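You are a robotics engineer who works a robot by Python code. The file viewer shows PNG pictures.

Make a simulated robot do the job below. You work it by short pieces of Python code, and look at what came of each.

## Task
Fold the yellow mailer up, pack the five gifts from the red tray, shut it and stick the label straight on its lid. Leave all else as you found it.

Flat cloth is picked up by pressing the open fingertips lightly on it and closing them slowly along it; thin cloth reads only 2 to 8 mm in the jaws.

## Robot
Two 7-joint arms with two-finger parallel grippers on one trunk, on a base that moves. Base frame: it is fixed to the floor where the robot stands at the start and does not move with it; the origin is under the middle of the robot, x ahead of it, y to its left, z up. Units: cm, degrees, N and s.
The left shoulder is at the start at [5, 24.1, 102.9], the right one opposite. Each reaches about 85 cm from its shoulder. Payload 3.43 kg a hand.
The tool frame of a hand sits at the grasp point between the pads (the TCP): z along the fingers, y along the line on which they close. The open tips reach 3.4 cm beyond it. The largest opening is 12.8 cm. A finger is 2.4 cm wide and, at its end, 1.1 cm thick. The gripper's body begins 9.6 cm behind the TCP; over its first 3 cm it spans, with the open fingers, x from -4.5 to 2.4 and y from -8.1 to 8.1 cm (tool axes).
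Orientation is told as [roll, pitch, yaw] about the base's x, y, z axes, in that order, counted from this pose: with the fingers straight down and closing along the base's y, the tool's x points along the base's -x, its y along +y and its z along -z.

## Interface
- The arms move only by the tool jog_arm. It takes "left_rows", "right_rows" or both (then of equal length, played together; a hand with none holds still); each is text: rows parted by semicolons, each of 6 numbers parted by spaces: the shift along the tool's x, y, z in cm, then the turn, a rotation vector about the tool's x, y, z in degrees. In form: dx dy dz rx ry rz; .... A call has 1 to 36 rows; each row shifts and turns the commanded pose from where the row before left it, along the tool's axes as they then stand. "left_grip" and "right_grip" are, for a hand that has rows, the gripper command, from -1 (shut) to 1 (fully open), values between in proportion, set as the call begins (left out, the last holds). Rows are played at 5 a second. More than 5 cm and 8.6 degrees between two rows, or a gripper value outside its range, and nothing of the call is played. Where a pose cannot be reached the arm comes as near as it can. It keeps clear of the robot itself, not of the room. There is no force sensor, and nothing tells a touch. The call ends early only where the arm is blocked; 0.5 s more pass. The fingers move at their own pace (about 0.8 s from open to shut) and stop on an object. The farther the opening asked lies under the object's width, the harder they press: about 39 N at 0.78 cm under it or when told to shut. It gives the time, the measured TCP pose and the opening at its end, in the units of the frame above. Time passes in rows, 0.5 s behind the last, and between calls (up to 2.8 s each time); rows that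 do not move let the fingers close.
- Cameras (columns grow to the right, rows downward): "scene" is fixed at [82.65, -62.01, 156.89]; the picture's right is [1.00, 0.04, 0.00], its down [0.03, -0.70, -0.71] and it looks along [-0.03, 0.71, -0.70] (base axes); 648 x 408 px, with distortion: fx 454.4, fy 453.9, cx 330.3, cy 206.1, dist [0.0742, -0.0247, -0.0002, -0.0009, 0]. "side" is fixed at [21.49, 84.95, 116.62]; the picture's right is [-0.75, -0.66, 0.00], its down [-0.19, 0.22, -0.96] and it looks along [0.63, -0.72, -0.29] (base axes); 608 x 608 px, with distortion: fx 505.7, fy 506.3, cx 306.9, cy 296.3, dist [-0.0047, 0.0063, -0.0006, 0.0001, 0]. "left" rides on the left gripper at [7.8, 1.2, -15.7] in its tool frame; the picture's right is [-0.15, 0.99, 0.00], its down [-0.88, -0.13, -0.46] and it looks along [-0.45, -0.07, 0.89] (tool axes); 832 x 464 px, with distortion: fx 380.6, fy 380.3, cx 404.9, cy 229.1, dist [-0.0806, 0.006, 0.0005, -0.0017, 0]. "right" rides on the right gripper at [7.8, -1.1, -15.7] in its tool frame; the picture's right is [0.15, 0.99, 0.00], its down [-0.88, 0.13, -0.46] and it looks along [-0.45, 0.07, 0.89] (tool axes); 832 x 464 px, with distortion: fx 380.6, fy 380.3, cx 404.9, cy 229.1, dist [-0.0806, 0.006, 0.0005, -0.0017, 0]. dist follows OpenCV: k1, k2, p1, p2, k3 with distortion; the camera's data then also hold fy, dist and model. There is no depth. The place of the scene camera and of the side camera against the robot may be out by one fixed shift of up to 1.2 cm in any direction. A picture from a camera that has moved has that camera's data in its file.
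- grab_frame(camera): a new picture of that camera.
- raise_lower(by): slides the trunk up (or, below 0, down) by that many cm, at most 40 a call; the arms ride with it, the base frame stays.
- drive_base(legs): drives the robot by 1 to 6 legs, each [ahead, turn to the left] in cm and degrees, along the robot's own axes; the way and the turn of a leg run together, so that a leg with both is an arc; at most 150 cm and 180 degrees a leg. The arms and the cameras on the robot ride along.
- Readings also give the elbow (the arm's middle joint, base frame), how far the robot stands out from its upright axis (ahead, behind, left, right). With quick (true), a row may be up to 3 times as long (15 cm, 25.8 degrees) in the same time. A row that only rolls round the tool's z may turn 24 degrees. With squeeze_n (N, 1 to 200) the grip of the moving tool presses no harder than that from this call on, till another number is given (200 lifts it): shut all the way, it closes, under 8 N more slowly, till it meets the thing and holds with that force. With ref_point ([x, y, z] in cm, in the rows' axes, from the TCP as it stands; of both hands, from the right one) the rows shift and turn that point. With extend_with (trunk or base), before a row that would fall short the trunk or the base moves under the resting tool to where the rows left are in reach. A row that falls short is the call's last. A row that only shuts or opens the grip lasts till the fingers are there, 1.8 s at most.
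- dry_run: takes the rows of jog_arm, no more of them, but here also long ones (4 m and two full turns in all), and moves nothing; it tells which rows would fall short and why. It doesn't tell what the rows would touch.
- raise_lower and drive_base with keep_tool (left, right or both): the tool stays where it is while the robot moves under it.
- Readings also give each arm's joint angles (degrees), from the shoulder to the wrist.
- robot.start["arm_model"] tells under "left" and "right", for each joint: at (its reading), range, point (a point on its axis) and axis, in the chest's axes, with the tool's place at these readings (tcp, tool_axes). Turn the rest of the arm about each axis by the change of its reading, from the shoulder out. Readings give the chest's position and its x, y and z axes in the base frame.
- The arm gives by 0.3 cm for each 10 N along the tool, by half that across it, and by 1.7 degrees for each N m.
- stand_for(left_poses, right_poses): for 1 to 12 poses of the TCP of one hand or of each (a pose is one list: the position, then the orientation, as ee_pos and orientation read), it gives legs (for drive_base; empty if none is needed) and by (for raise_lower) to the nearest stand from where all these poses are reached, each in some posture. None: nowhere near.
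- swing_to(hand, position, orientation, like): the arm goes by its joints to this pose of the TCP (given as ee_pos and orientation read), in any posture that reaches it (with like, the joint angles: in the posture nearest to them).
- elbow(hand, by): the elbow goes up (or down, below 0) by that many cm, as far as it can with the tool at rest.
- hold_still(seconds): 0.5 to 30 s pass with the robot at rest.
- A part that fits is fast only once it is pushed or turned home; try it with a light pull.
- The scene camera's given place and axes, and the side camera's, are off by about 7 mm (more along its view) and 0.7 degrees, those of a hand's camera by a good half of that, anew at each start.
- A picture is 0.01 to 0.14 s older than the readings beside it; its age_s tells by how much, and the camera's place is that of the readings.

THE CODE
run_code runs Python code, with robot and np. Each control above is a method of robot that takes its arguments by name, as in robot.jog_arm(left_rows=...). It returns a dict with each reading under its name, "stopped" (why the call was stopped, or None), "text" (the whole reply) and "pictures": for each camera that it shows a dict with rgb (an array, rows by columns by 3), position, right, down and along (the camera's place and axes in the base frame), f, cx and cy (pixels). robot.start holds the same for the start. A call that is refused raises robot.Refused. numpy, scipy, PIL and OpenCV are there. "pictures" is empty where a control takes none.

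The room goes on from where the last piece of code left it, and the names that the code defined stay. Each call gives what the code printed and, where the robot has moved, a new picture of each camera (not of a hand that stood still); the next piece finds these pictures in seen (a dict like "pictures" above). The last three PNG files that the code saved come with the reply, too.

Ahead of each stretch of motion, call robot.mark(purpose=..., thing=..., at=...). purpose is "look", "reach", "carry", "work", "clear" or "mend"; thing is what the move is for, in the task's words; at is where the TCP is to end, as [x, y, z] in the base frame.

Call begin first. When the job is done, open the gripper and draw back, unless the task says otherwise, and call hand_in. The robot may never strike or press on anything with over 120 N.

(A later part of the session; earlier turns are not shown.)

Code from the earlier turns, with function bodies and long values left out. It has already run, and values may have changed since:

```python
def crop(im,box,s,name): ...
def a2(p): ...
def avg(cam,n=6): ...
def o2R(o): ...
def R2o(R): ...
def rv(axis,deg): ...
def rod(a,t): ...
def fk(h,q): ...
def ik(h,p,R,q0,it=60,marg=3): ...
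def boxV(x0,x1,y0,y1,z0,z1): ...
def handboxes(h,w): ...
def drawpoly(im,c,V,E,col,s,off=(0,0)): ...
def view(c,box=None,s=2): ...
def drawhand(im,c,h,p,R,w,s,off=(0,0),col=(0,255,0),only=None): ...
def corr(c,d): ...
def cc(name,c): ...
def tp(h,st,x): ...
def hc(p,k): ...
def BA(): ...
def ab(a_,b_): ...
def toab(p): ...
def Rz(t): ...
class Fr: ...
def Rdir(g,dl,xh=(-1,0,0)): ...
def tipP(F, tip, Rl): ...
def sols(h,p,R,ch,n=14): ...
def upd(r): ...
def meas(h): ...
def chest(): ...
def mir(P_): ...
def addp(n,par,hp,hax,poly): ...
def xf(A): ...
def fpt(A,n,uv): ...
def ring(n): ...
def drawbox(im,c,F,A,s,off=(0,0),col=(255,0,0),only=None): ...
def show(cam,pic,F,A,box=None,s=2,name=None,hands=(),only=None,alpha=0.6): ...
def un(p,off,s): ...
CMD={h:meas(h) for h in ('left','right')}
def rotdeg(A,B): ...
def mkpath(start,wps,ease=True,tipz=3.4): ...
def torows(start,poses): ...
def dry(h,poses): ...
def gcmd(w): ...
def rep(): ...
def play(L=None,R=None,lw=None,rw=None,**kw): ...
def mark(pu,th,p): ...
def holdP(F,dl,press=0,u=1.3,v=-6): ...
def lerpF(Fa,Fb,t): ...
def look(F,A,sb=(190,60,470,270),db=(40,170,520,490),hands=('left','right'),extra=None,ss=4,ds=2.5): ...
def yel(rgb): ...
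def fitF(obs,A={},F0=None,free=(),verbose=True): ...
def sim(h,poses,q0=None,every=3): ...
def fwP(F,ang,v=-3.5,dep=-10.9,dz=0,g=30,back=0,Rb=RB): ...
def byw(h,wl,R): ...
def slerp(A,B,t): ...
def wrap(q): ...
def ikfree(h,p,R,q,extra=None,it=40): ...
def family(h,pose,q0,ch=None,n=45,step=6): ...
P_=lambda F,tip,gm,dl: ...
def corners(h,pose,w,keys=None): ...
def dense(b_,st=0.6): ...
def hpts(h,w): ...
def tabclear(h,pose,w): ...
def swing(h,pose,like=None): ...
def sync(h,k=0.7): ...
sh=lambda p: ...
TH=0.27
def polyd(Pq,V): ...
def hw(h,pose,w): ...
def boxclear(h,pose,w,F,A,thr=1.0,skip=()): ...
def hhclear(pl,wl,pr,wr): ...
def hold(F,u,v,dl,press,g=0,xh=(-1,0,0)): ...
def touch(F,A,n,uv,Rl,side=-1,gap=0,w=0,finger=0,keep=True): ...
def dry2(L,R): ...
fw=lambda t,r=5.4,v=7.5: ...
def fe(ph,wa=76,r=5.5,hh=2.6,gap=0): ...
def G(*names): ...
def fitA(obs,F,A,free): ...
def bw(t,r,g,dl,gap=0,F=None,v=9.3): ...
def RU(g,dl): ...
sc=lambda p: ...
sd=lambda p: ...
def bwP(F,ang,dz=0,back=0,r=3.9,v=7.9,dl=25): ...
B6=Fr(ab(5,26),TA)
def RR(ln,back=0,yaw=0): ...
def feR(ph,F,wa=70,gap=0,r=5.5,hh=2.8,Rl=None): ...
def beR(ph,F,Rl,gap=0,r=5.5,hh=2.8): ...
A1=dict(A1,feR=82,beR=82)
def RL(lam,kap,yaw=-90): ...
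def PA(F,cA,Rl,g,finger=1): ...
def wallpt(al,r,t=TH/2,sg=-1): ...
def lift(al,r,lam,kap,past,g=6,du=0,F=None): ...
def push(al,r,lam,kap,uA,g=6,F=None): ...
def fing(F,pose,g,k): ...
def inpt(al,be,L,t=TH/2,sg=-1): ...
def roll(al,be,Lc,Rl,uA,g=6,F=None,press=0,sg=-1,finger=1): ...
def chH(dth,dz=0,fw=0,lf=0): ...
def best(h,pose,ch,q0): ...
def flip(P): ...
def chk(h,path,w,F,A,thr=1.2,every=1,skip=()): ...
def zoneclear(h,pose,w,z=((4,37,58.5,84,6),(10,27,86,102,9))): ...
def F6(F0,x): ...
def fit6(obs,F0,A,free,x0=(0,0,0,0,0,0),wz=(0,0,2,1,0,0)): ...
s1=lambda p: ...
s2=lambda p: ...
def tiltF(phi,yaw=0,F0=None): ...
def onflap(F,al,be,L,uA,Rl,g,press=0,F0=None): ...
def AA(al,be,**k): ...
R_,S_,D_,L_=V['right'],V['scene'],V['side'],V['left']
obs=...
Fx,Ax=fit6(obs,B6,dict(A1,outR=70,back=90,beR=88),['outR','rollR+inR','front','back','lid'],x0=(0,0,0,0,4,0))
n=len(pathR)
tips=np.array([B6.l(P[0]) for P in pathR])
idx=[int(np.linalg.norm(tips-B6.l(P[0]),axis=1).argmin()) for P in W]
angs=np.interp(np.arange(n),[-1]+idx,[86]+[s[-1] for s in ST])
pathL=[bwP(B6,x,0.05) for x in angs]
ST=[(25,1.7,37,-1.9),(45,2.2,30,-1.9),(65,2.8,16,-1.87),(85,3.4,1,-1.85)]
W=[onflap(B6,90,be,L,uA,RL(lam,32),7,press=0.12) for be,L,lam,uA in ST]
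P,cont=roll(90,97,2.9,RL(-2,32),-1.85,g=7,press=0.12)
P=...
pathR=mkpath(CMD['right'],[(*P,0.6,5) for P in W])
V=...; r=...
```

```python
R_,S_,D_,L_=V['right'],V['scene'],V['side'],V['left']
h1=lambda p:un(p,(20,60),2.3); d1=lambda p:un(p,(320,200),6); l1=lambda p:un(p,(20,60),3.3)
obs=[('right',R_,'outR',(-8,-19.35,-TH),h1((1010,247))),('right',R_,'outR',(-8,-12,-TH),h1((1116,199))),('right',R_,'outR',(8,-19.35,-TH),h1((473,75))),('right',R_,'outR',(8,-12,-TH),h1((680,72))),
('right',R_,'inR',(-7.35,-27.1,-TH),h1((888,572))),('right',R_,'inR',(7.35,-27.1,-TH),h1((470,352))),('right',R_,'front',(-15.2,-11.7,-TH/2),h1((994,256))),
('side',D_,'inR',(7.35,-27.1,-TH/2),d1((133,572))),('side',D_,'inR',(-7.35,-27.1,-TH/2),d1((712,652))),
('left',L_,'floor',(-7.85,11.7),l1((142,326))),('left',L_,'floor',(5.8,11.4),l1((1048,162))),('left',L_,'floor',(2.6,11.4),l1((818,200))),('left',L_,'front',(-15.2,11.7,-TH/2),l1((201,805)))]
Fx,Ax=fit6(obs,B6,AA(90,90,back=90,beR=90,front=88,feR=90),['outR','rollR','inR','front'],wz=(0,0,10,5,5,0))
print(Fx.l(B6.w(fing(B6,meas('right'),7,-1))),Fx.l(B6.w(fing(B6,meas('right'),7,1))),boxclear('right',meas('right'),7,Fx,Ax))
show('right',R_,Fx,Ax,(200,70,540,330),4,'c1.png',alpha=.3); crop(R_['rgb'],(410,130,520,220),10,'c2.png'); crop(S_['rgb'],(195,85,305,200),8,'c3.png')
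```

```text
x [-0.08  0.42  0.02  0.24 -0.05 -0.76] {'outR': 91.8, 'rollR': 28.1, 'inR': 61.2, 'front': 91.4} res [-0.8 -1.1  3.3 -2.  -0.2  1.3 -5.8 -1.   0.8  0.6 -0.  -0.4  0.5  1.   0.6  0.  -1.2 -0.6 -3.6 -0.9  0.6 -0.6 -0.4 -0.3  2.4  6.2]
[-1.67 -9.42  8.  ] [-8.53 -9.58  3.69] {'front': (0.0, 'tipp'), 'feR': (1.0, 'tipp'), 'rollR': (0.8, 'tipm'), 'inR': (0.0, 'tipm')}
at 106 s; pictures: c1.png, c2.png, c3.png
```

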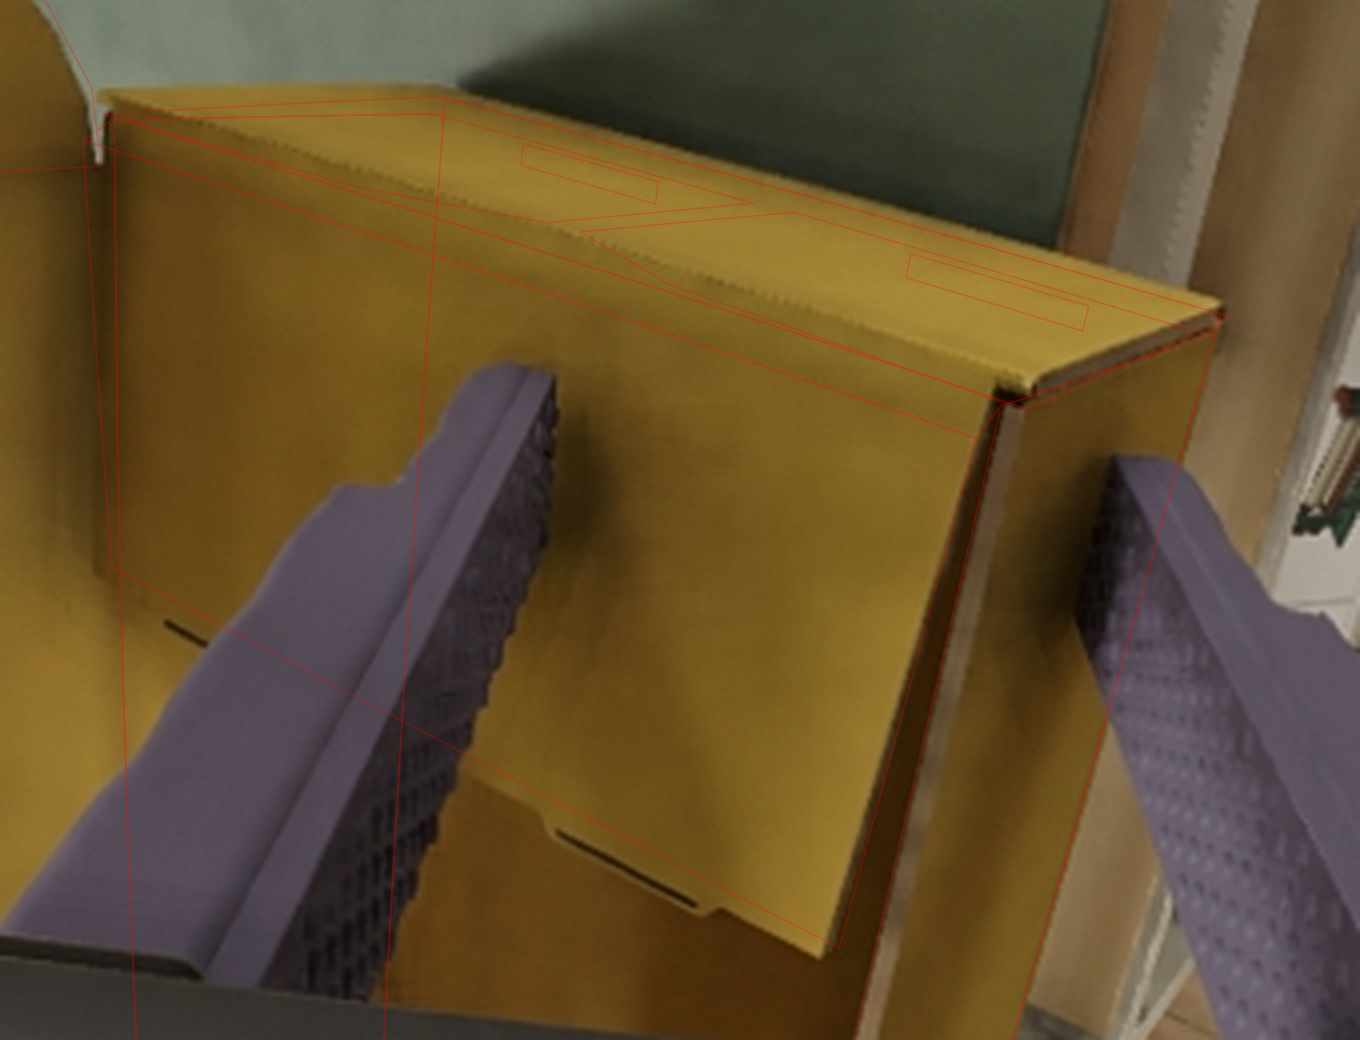

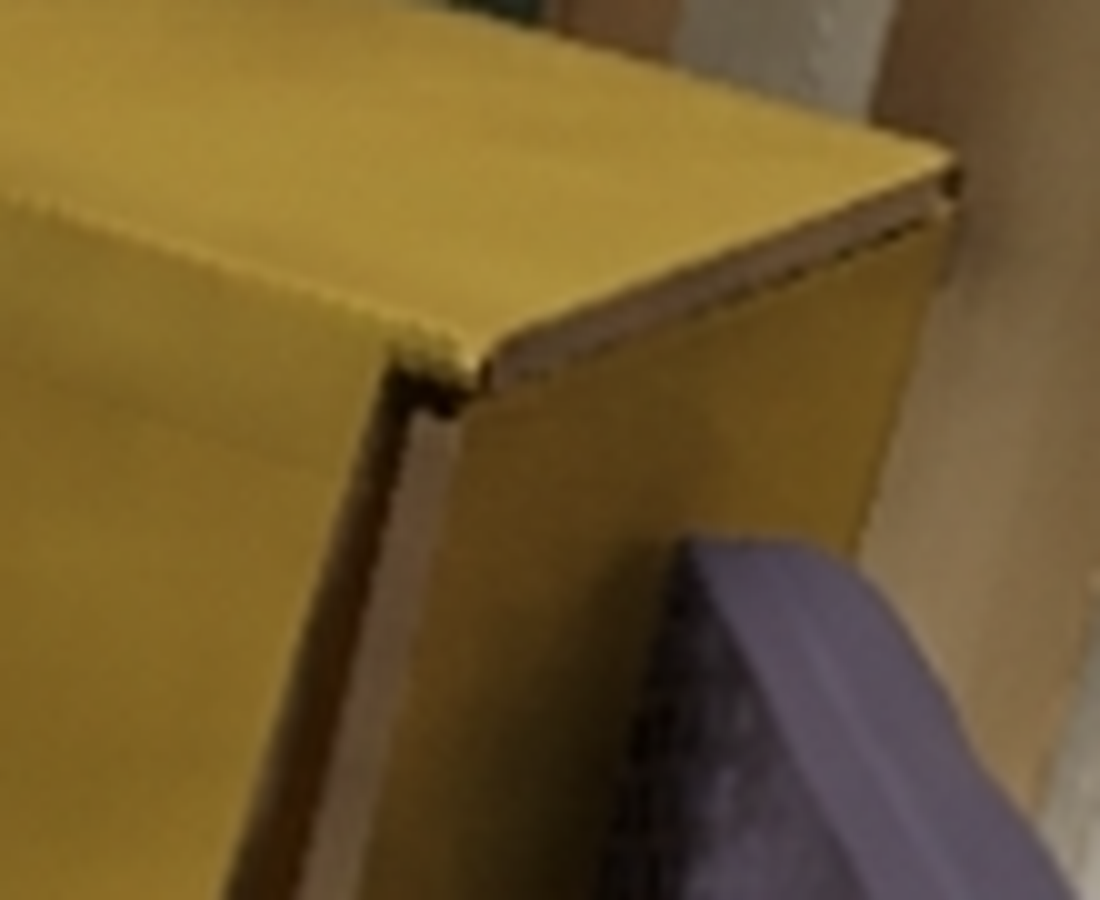

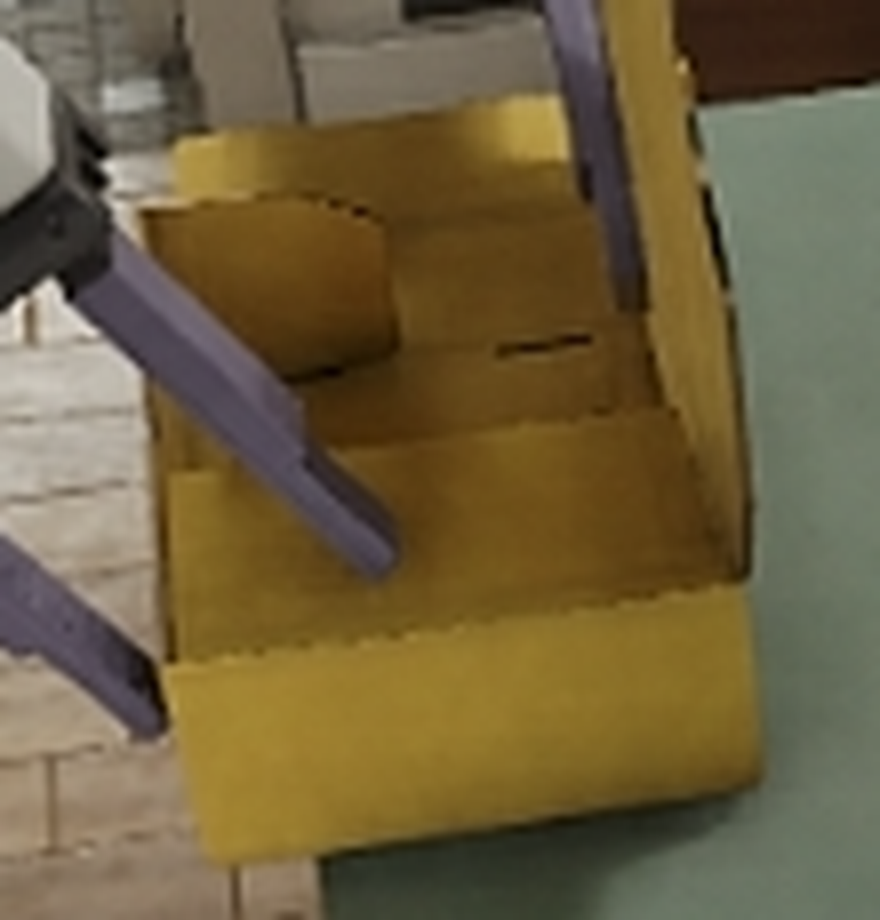

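```python
def RY(yaw,kap,back=0,lam=0): return rv([0,1,0],-back)@RL(lam,kap,yaw)
def PE(pe,Rl,g,F=None): return flip(PA(F or B6,np.array(pe,float)+0.55*Rl[:,1],Rl,g))
B7=tiltF(0,-0.6); B7.c=B7.c+B6.R@np.array([0,0.25,0]); B7=Fr(B7.c[:2],B6.th-0.6); print(B6.l(B7.w([-2,-12,0])))
A3=dict(A1,back=90,beR=90,feR=90,front=90,outR=90,rollR=75,inR=14)
W=[PE((-2.7,-8.6,7.4),RY(-86,23),7),PE((-3.1,-8.7,7.4),RY(-65,20),7),PE((-3.1,-8.75,7.45),RY(-35,20,5),7),PE((-2.6,-8.8,7.55),RY(0,22,12),7)]
pathR=mkpath(CMD['right'],[(*P,1.2,7) for P in W]); print(len(pathR))
chk('right',pathR,7,B7,A3,2.0,skip=('inR','rollR','feR')); q=sim('right',pathR,every=4); r=dry('right',pathR)
```

```text
[ -2.22 -11.64   0.  ]
15
0 [-5.3 -9.1  5.7] {'front': (0.2, 'tipp'), 'outR': (1.6, 'tipp')} (5.5, 'tipp')
1 [-5.7 -9.3  6. ] {'front': (0.7, 'tipp'), 'outR': (1.5, 'tipp')} (6.4, 'tipp')
2 [-5.8 -9.7  6.1] {'front': (0.6, 'tipp'), 'outR': (0.9, 'tipp')} (6.4, 'tipp')
3 [ -5.8 -10.1   6.1] {'front': (0.6, 'tipp'), 'outR': (0.5, 'tipp')} (6.4, 'tipp')
4 [ -5.9 -10.5   6.2] {'front': (0.8, 'tipp'), 'outR': (0.6, 'tipp')} (6.3, 'tipp')
5 [ -5.6 -10.8   6.2] {'front': (0.7, 'tipp'), 'outR': (0.5, 'tipp')} (5.9, 'tipp')
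6 [ -5.3 -11.1   6.2] {'front': (0.7, 'tipp'), 'outR': (0.5, 'tipp')} (5.6, 'tipp')
7 [ -5.  -11.4   6.1] {'front': (1.3, 'tipp'), 'outR': (0.7, 'tipp')} (5.2, 'tipp')
8 [ -4.8 -11.7   6.1] {'front': (2.0, 'tipp'), 'outR': (1.4, 'tipp')} (4.9, 'tipp')
9 [ -4.3 -11.9   6.1] {'outR': (1.9, 'tipp')} (4.7, 'tipp')
0 [101.   2. -97. 111.  69. -85.   8.] elb [ 36. -23.   6.] wr [28.  6.  1.] 0.0 0.0
4 [ 99.  12. -93. 111.  80. -77. -27.] elb [ 35. -29.   5.] wr [33.  1.  3.] 0.0 0.0
8 [ 97.  20. -93. 111.  82. -69. -62.] elb [ 35. -33.   3.] wr [36. -3.  2.] 0.0 0.0
12 [  95.   23.  -91.  106.   89.  -65. -100.] elb [ 34. -34.   2.] wr [40. -5.  2.] 0.0 0.0
14 [  94.   23.  -91.  102.   92.  -65. -115.] elb [ 34. -34.   2.] wr [42. -5.  2.] 0.0 0.0
every row is in reach
at 106 s; pictures: scene, side
```

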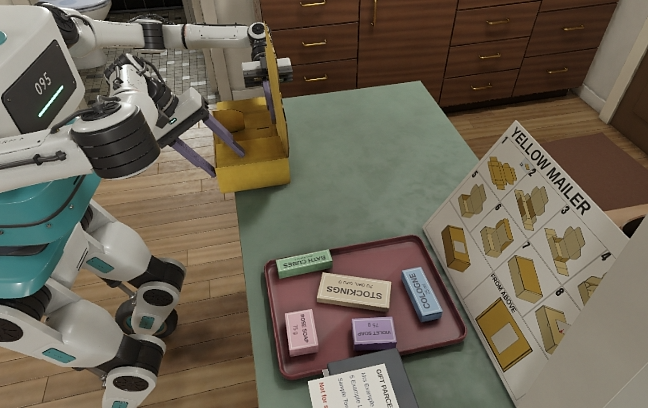

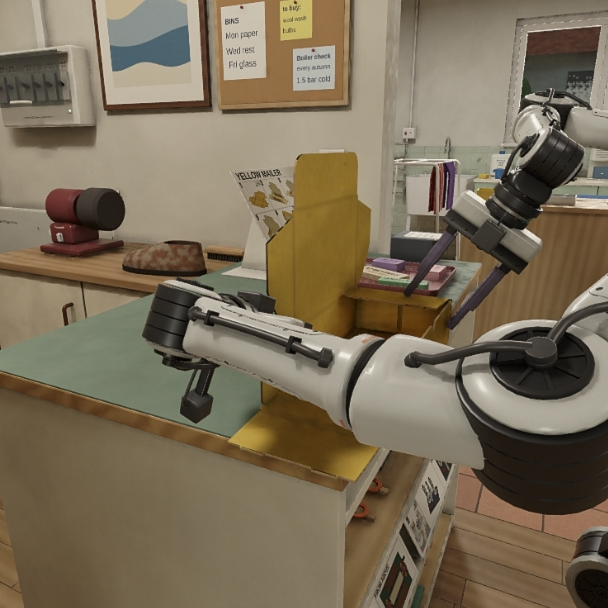

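```python
W=[PE((-2.8,-8.6,7.4),RY(-86,23),7),PE((-3.5,-8.7,7.4),RY(-65,20),7),PE((-3.5,-8.75,7.45),RY(-38,20,5),7),PE((-2.8,-8.75,7.55),RY(0,22,12),7)]
pathR=mkpath(CMD['right'],[(*P,1.0,7) for P in W])
r=play(R=pathR,rw=7)
V=G('scene','side','left','right')
show('scene',V['scene'],B7,A3,(175,70,325,205),7,'c1.png',alpha=.3); show('side',V['side'],B7,A3,(320,200,500,370),6,'c2.png',alpha=.3); show('right',V['right'],B7,A3,None,1.7,'c3.png',alpha=.3)
```

```text
["right joints allow a turn about the tool's z of: [290.0, -50.0]"]
left meas [63.51 39.2  90.57] dev [ 0.12 -0.08  0.02] rot [0.25 0.21 0.26] w 0.26 q [ 32.  61. -30.  78. 129. -76. -83.] elb [27.67, 57.73, 101.43]
right meas [59.28 12.82 94.74] dev [-0.03 -0.15  0.09] rot [ 0.75  0.21 -0.03] w 7.05 q [  93.   24.  -90.  103.   92.  -65. -114.] elb [51.73, -26.53, 115.6]
t 109.0 chest z 113.68
at 109 s; pictures: scene, right, side, c1.png, c2.png, c3.png
```

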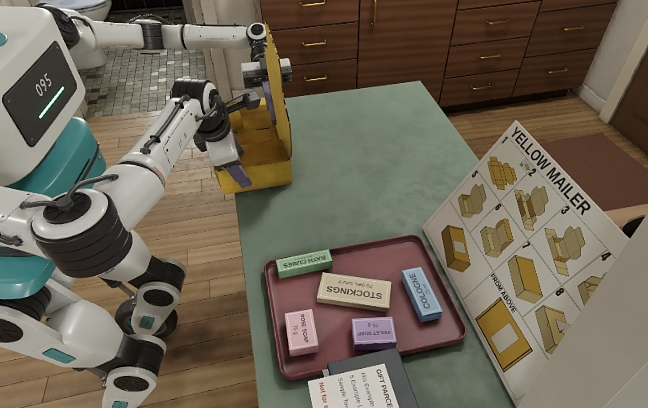

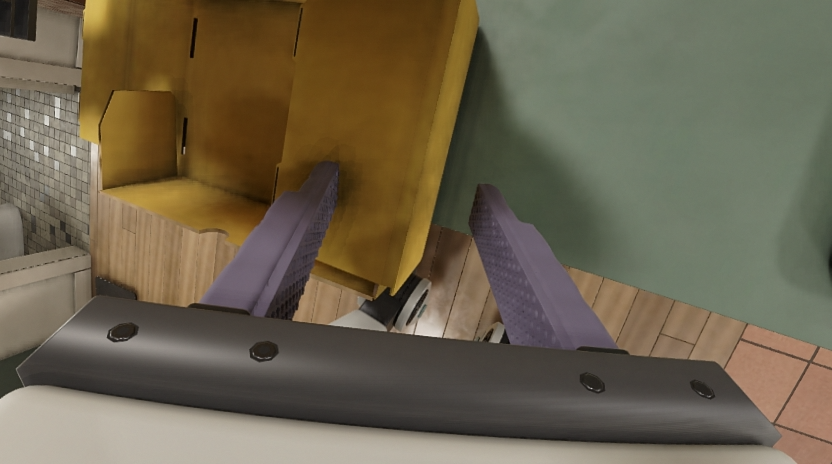

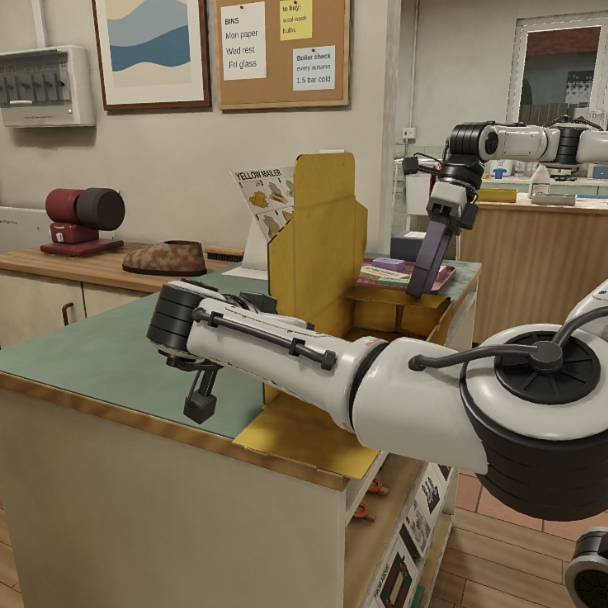

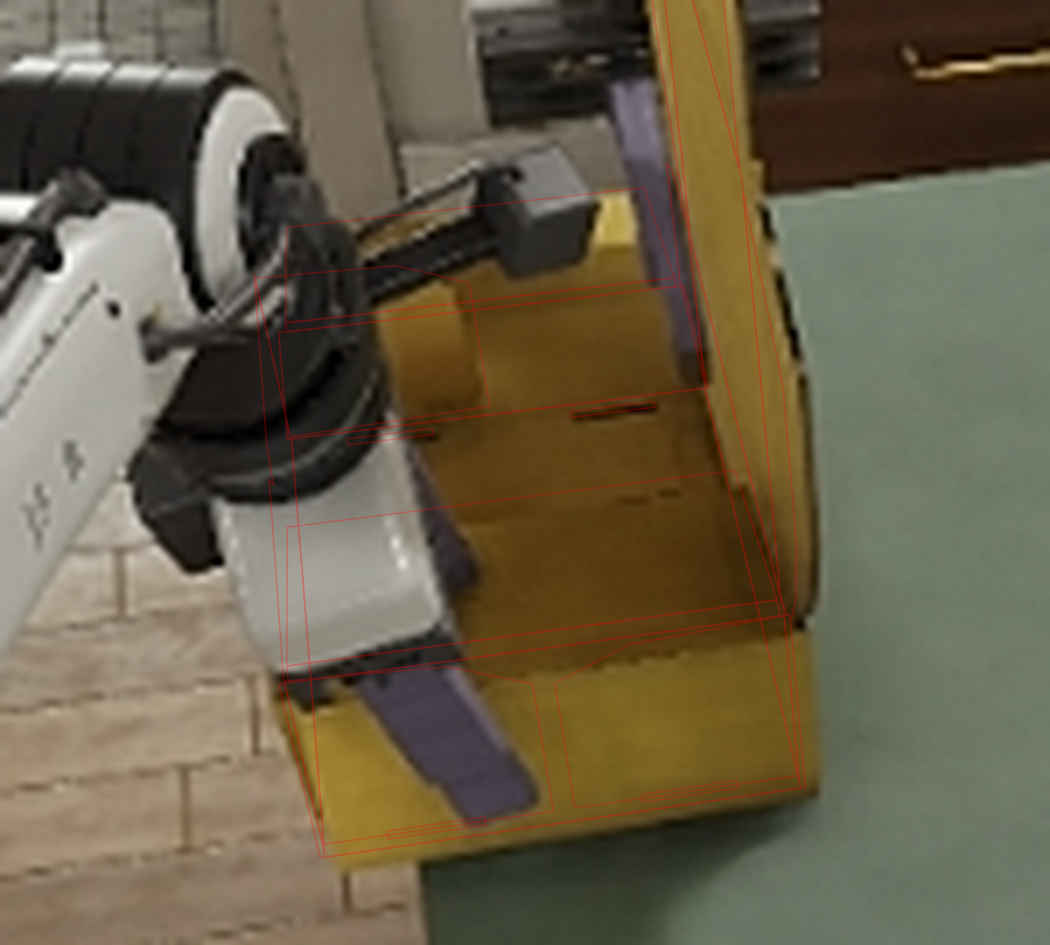

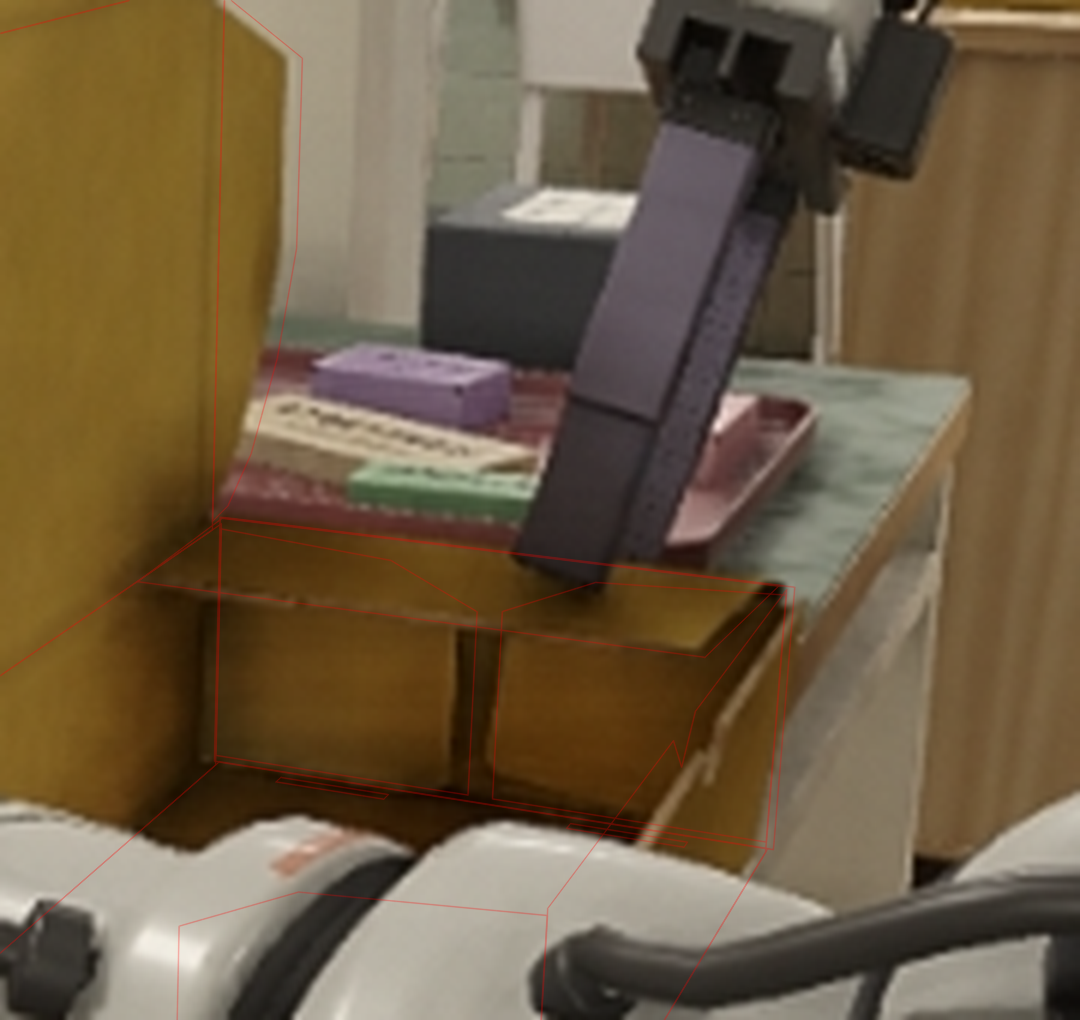

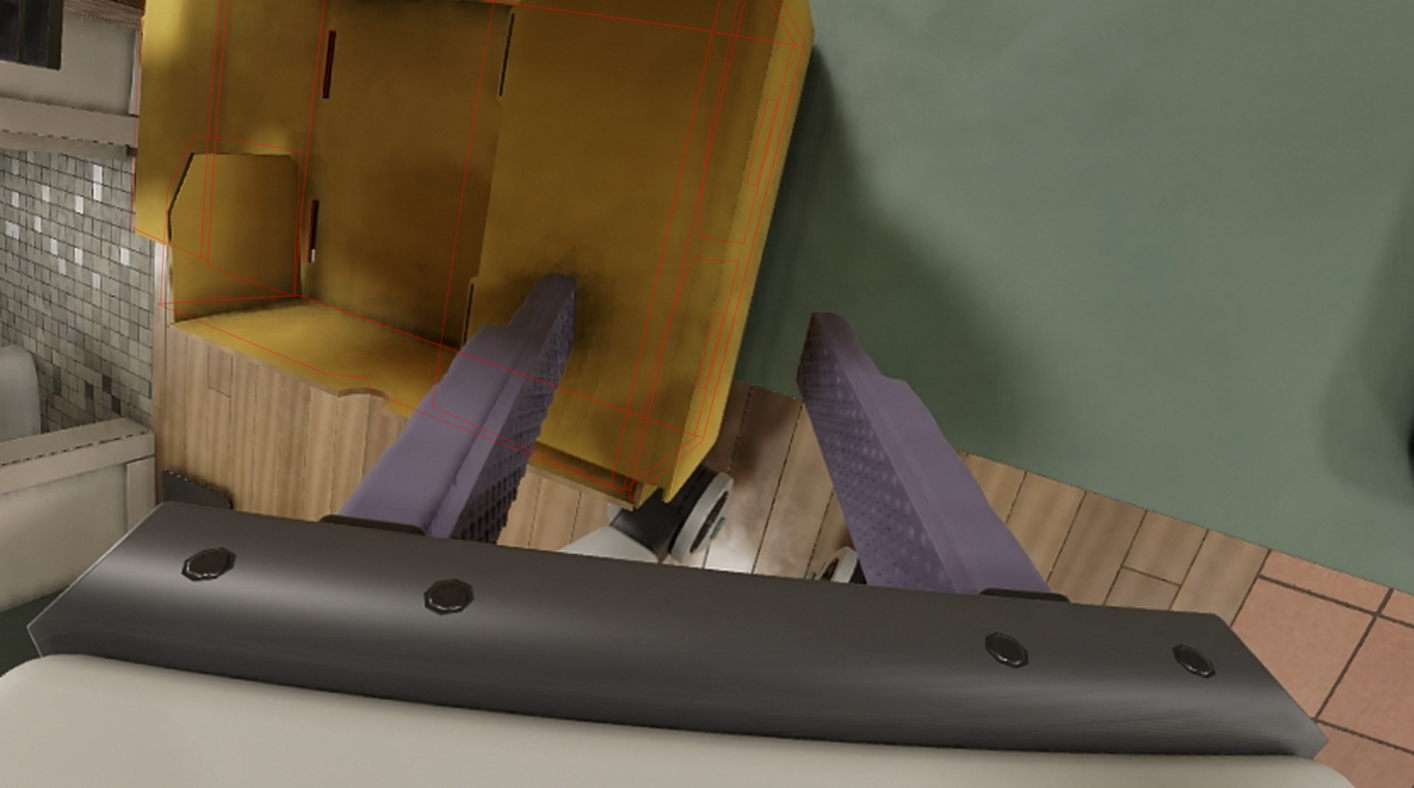

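```python
g=3.2
W=[PE((-2.8,-9.0,7.4),RY(0,22,12),g),PE((-2.7,-9.05,5.6),RY(0,18,12),g),PE((-2.6,-8.95,3.6),RY(0,10,12),g),PE((-2.5,-8.9,1.7),RY(0,0,12),g)]
pathR=mkpath(CMD['right'],[(*W[0],0.8)]+[(*P,0.6,4) for P in W[1:]]); n=len(pathR); print(n)
A4=dict(A3,front=85,back=89,rollR=90,inR=65)
chk('right',pathR,g,B6,A4,2.5,skip=('inR','rollR','feR','outR','beR','floor'),every=3)
pathL=[bwP(B6,x,0.05) for x in np.interp(np.arange(n),[-1,4,n],[90.3,88.8,88.8])]
if dry2(pathL,pathR):
    mark('work',"yellow mailer's right inner wall",W[-1][0])
    r=play(L=pathL,R=pathR,lw=0,rw=g)
    V=G('scene','side','left','right')
    show('left',V['left'],B6,A4,(200,100,420,300),5,'c1.png',alpha=.25); show('side',V['side'],B6,A4,(320,200,500,370),6,'c2.png',alpha=.3); show('right',V['right'],B6,A4,None,1.7,'c3.png',alpha=.3)
```

```text
12
9 [ -2.5 -10.5   2.6] {} (2.3, 'tipp')
11 [ -2.5 -10.5   1.7] {} (1.7, 'tipm')
every row is in reach
["left joints allow a turn about the tool's z of: [90.0, -270.0]", "right joints allow a turn about the tool's z of: [290.0, -70.0]"]
left meas [63.64 39.26 90.68] dev [ 0.12 -0.06  0.13] rot [ 0.21 -0.08  0.13] w 0.26 q [ 33.  60. -30.  76. 129. -78. -82.] elb [28.09, 57.42, 101.35]
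right meas [58.57 15.38 90.31] dev [ 0.03 -0.25 -0.02] rot [ 0.5   0.03 -0.2 ] w 3.23 q [  98.    3.  -99.   93.   86.  -78. -102.] elb [52.89, -15.48, 117.87]
t 112.5 chest z 113.94
at 113 s; pictures: scene, right, side, c1.png, c2.png, c3.png
```

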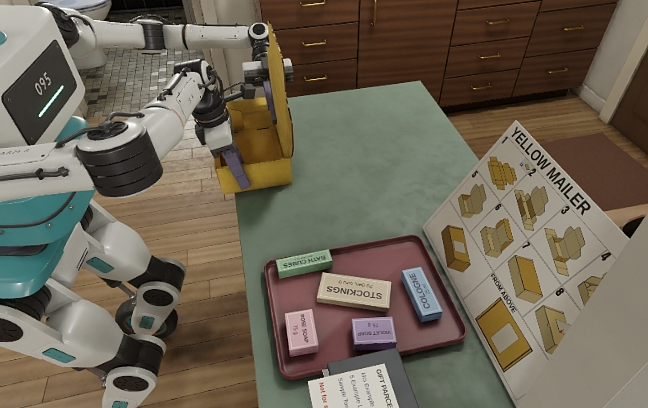

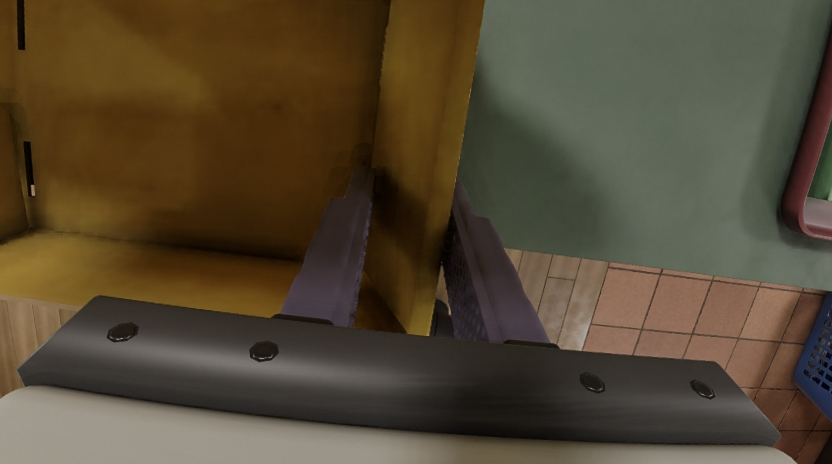

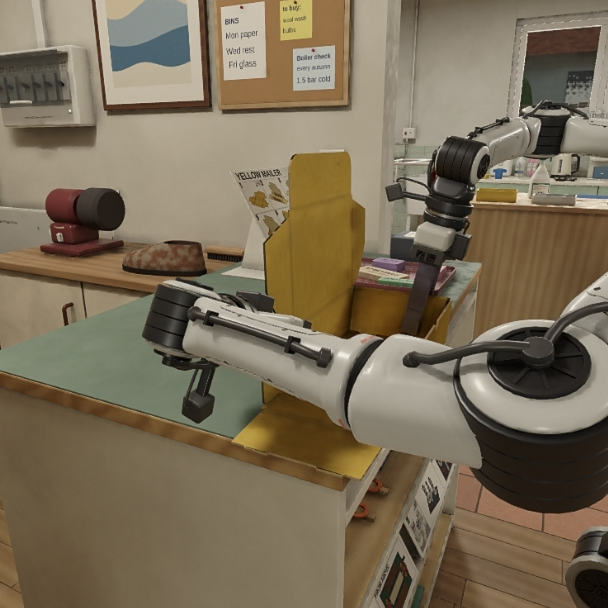

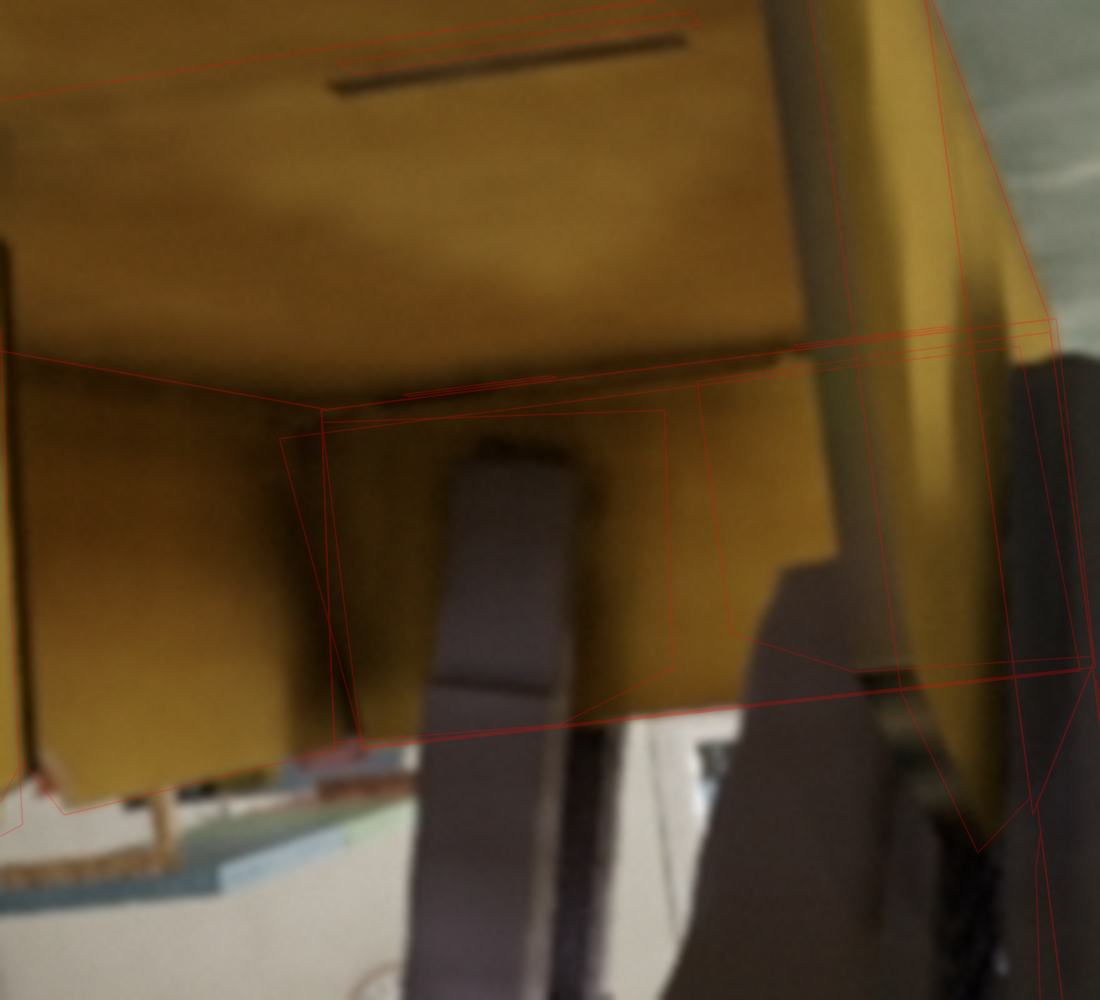

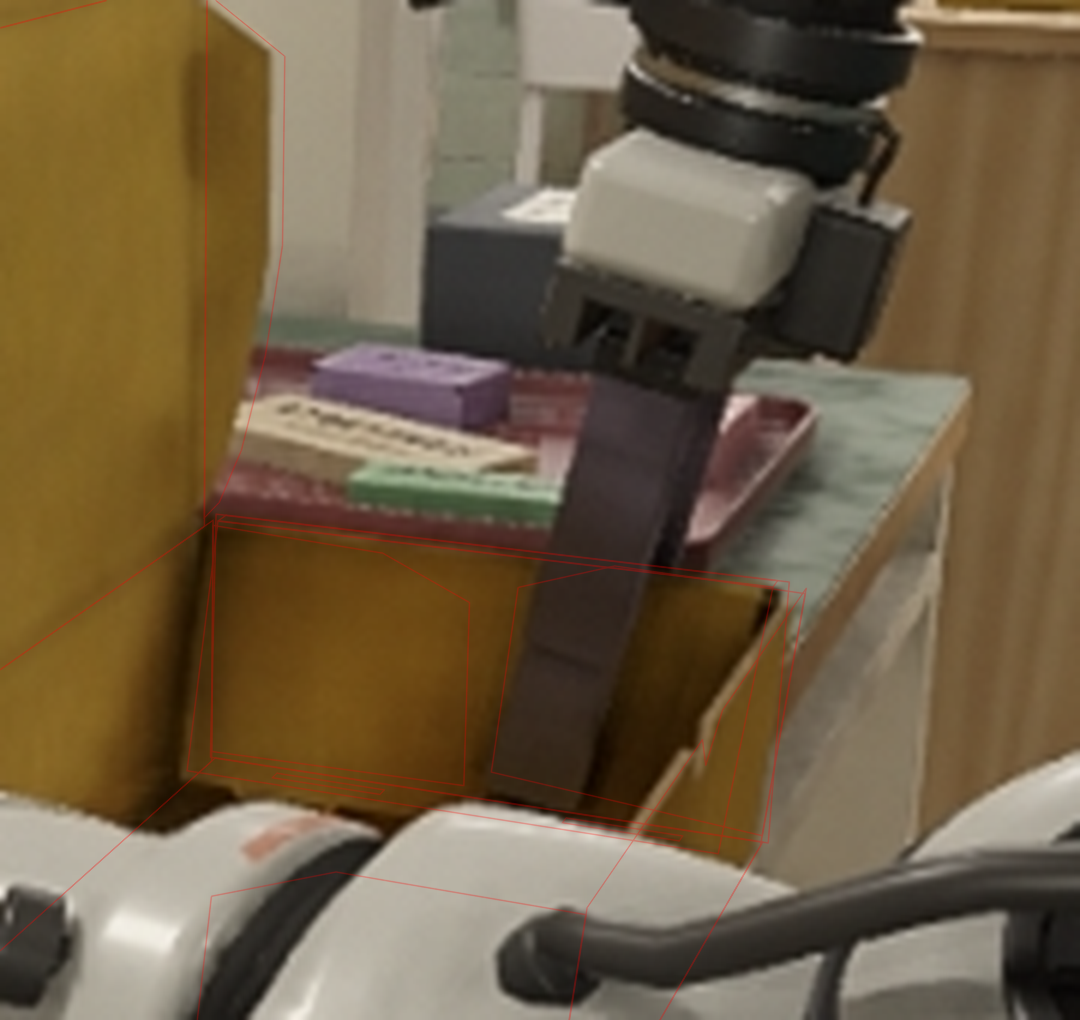

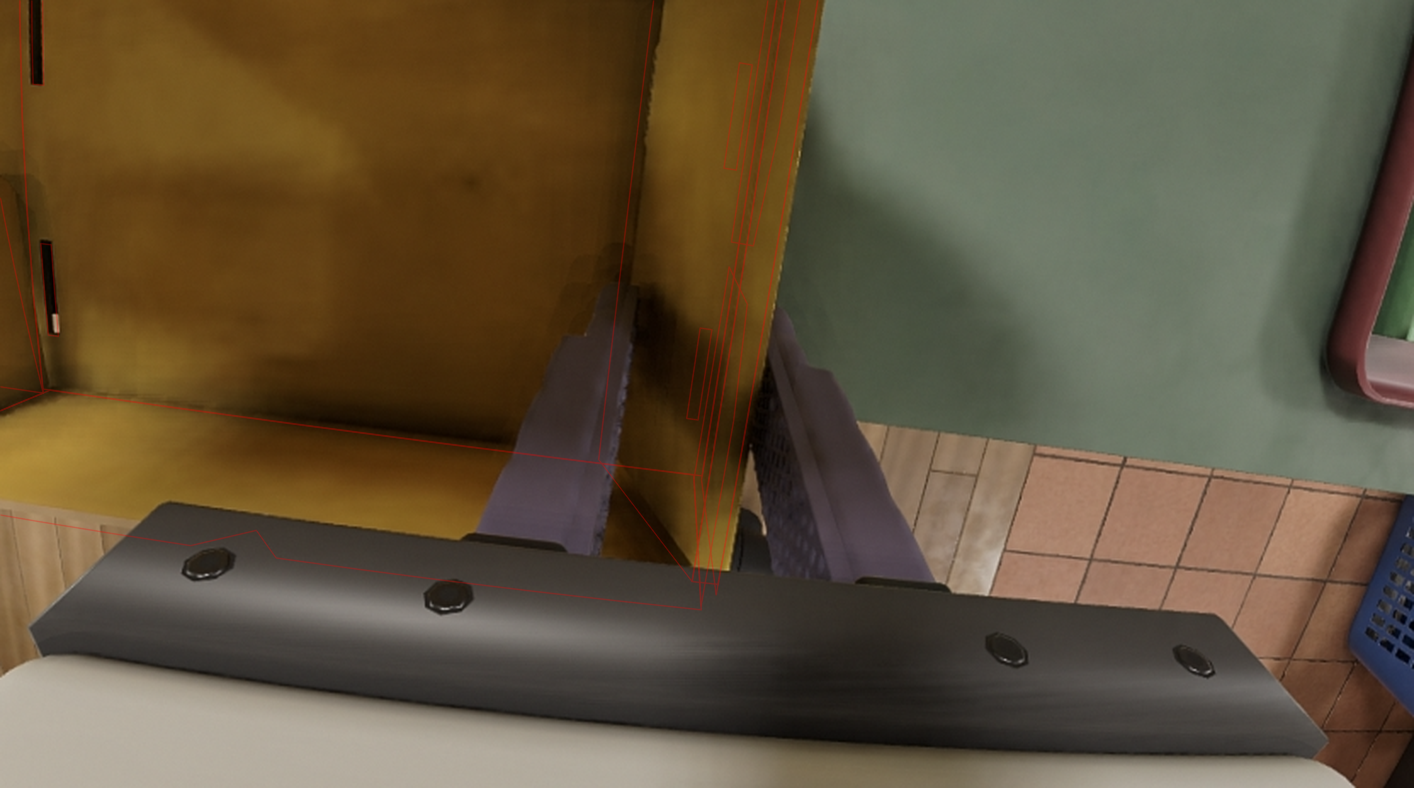

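```python
PIN=flip(tipP(B6,[-2.5,-11.6,1.7],RY(0,0,12)))
pathR=[(CMD['right'][0]*0.5+PIN[0]*0.5,PIN[1]),PIN,PIN,PIN,PIN]
r=play(R=pathR,rw=0,squeeze_n=25)
A5=dict(A4,rollR=90,inR=90)
V=G('scene','side','left','right')
show('left',V['left'],B6,A5,(200,100,420,300),5,'c1.png',alpha=.2); show('side',V['side'],B6,A5,(320,200,500,370),6,'c2.png',alpha=.2); show('right',V['right'],B6,A5,(200,0,600,350),2.8,'c3.png',alpha=.2)
```

```text
["right joints allow a turn about the tool's z of: [290.0, -70.0]"]
left meas [63.52 38.97 90.66] dev [-0.   -0.35  0.11] rot [-0.29  0.15  0.62] w 0.25 q [ 33.  60. -30.  77. 129. -77. -82.] elb [27.85, 57.5, 101.1]
right meas [58.93 14.5  90.4 ] dev [ 0.09 -0.07  0.07] rot [ 1.63  0.34 -0.15] w 2.15 q [  98.    6.  -99.   94.   85.  -77. -102.] elb [52.73, -17.12, 117.72]
t 114.0 chest z 113.94
at 114 s; pictures: scene, right, side, c1.png, c2.png, c3.png
```

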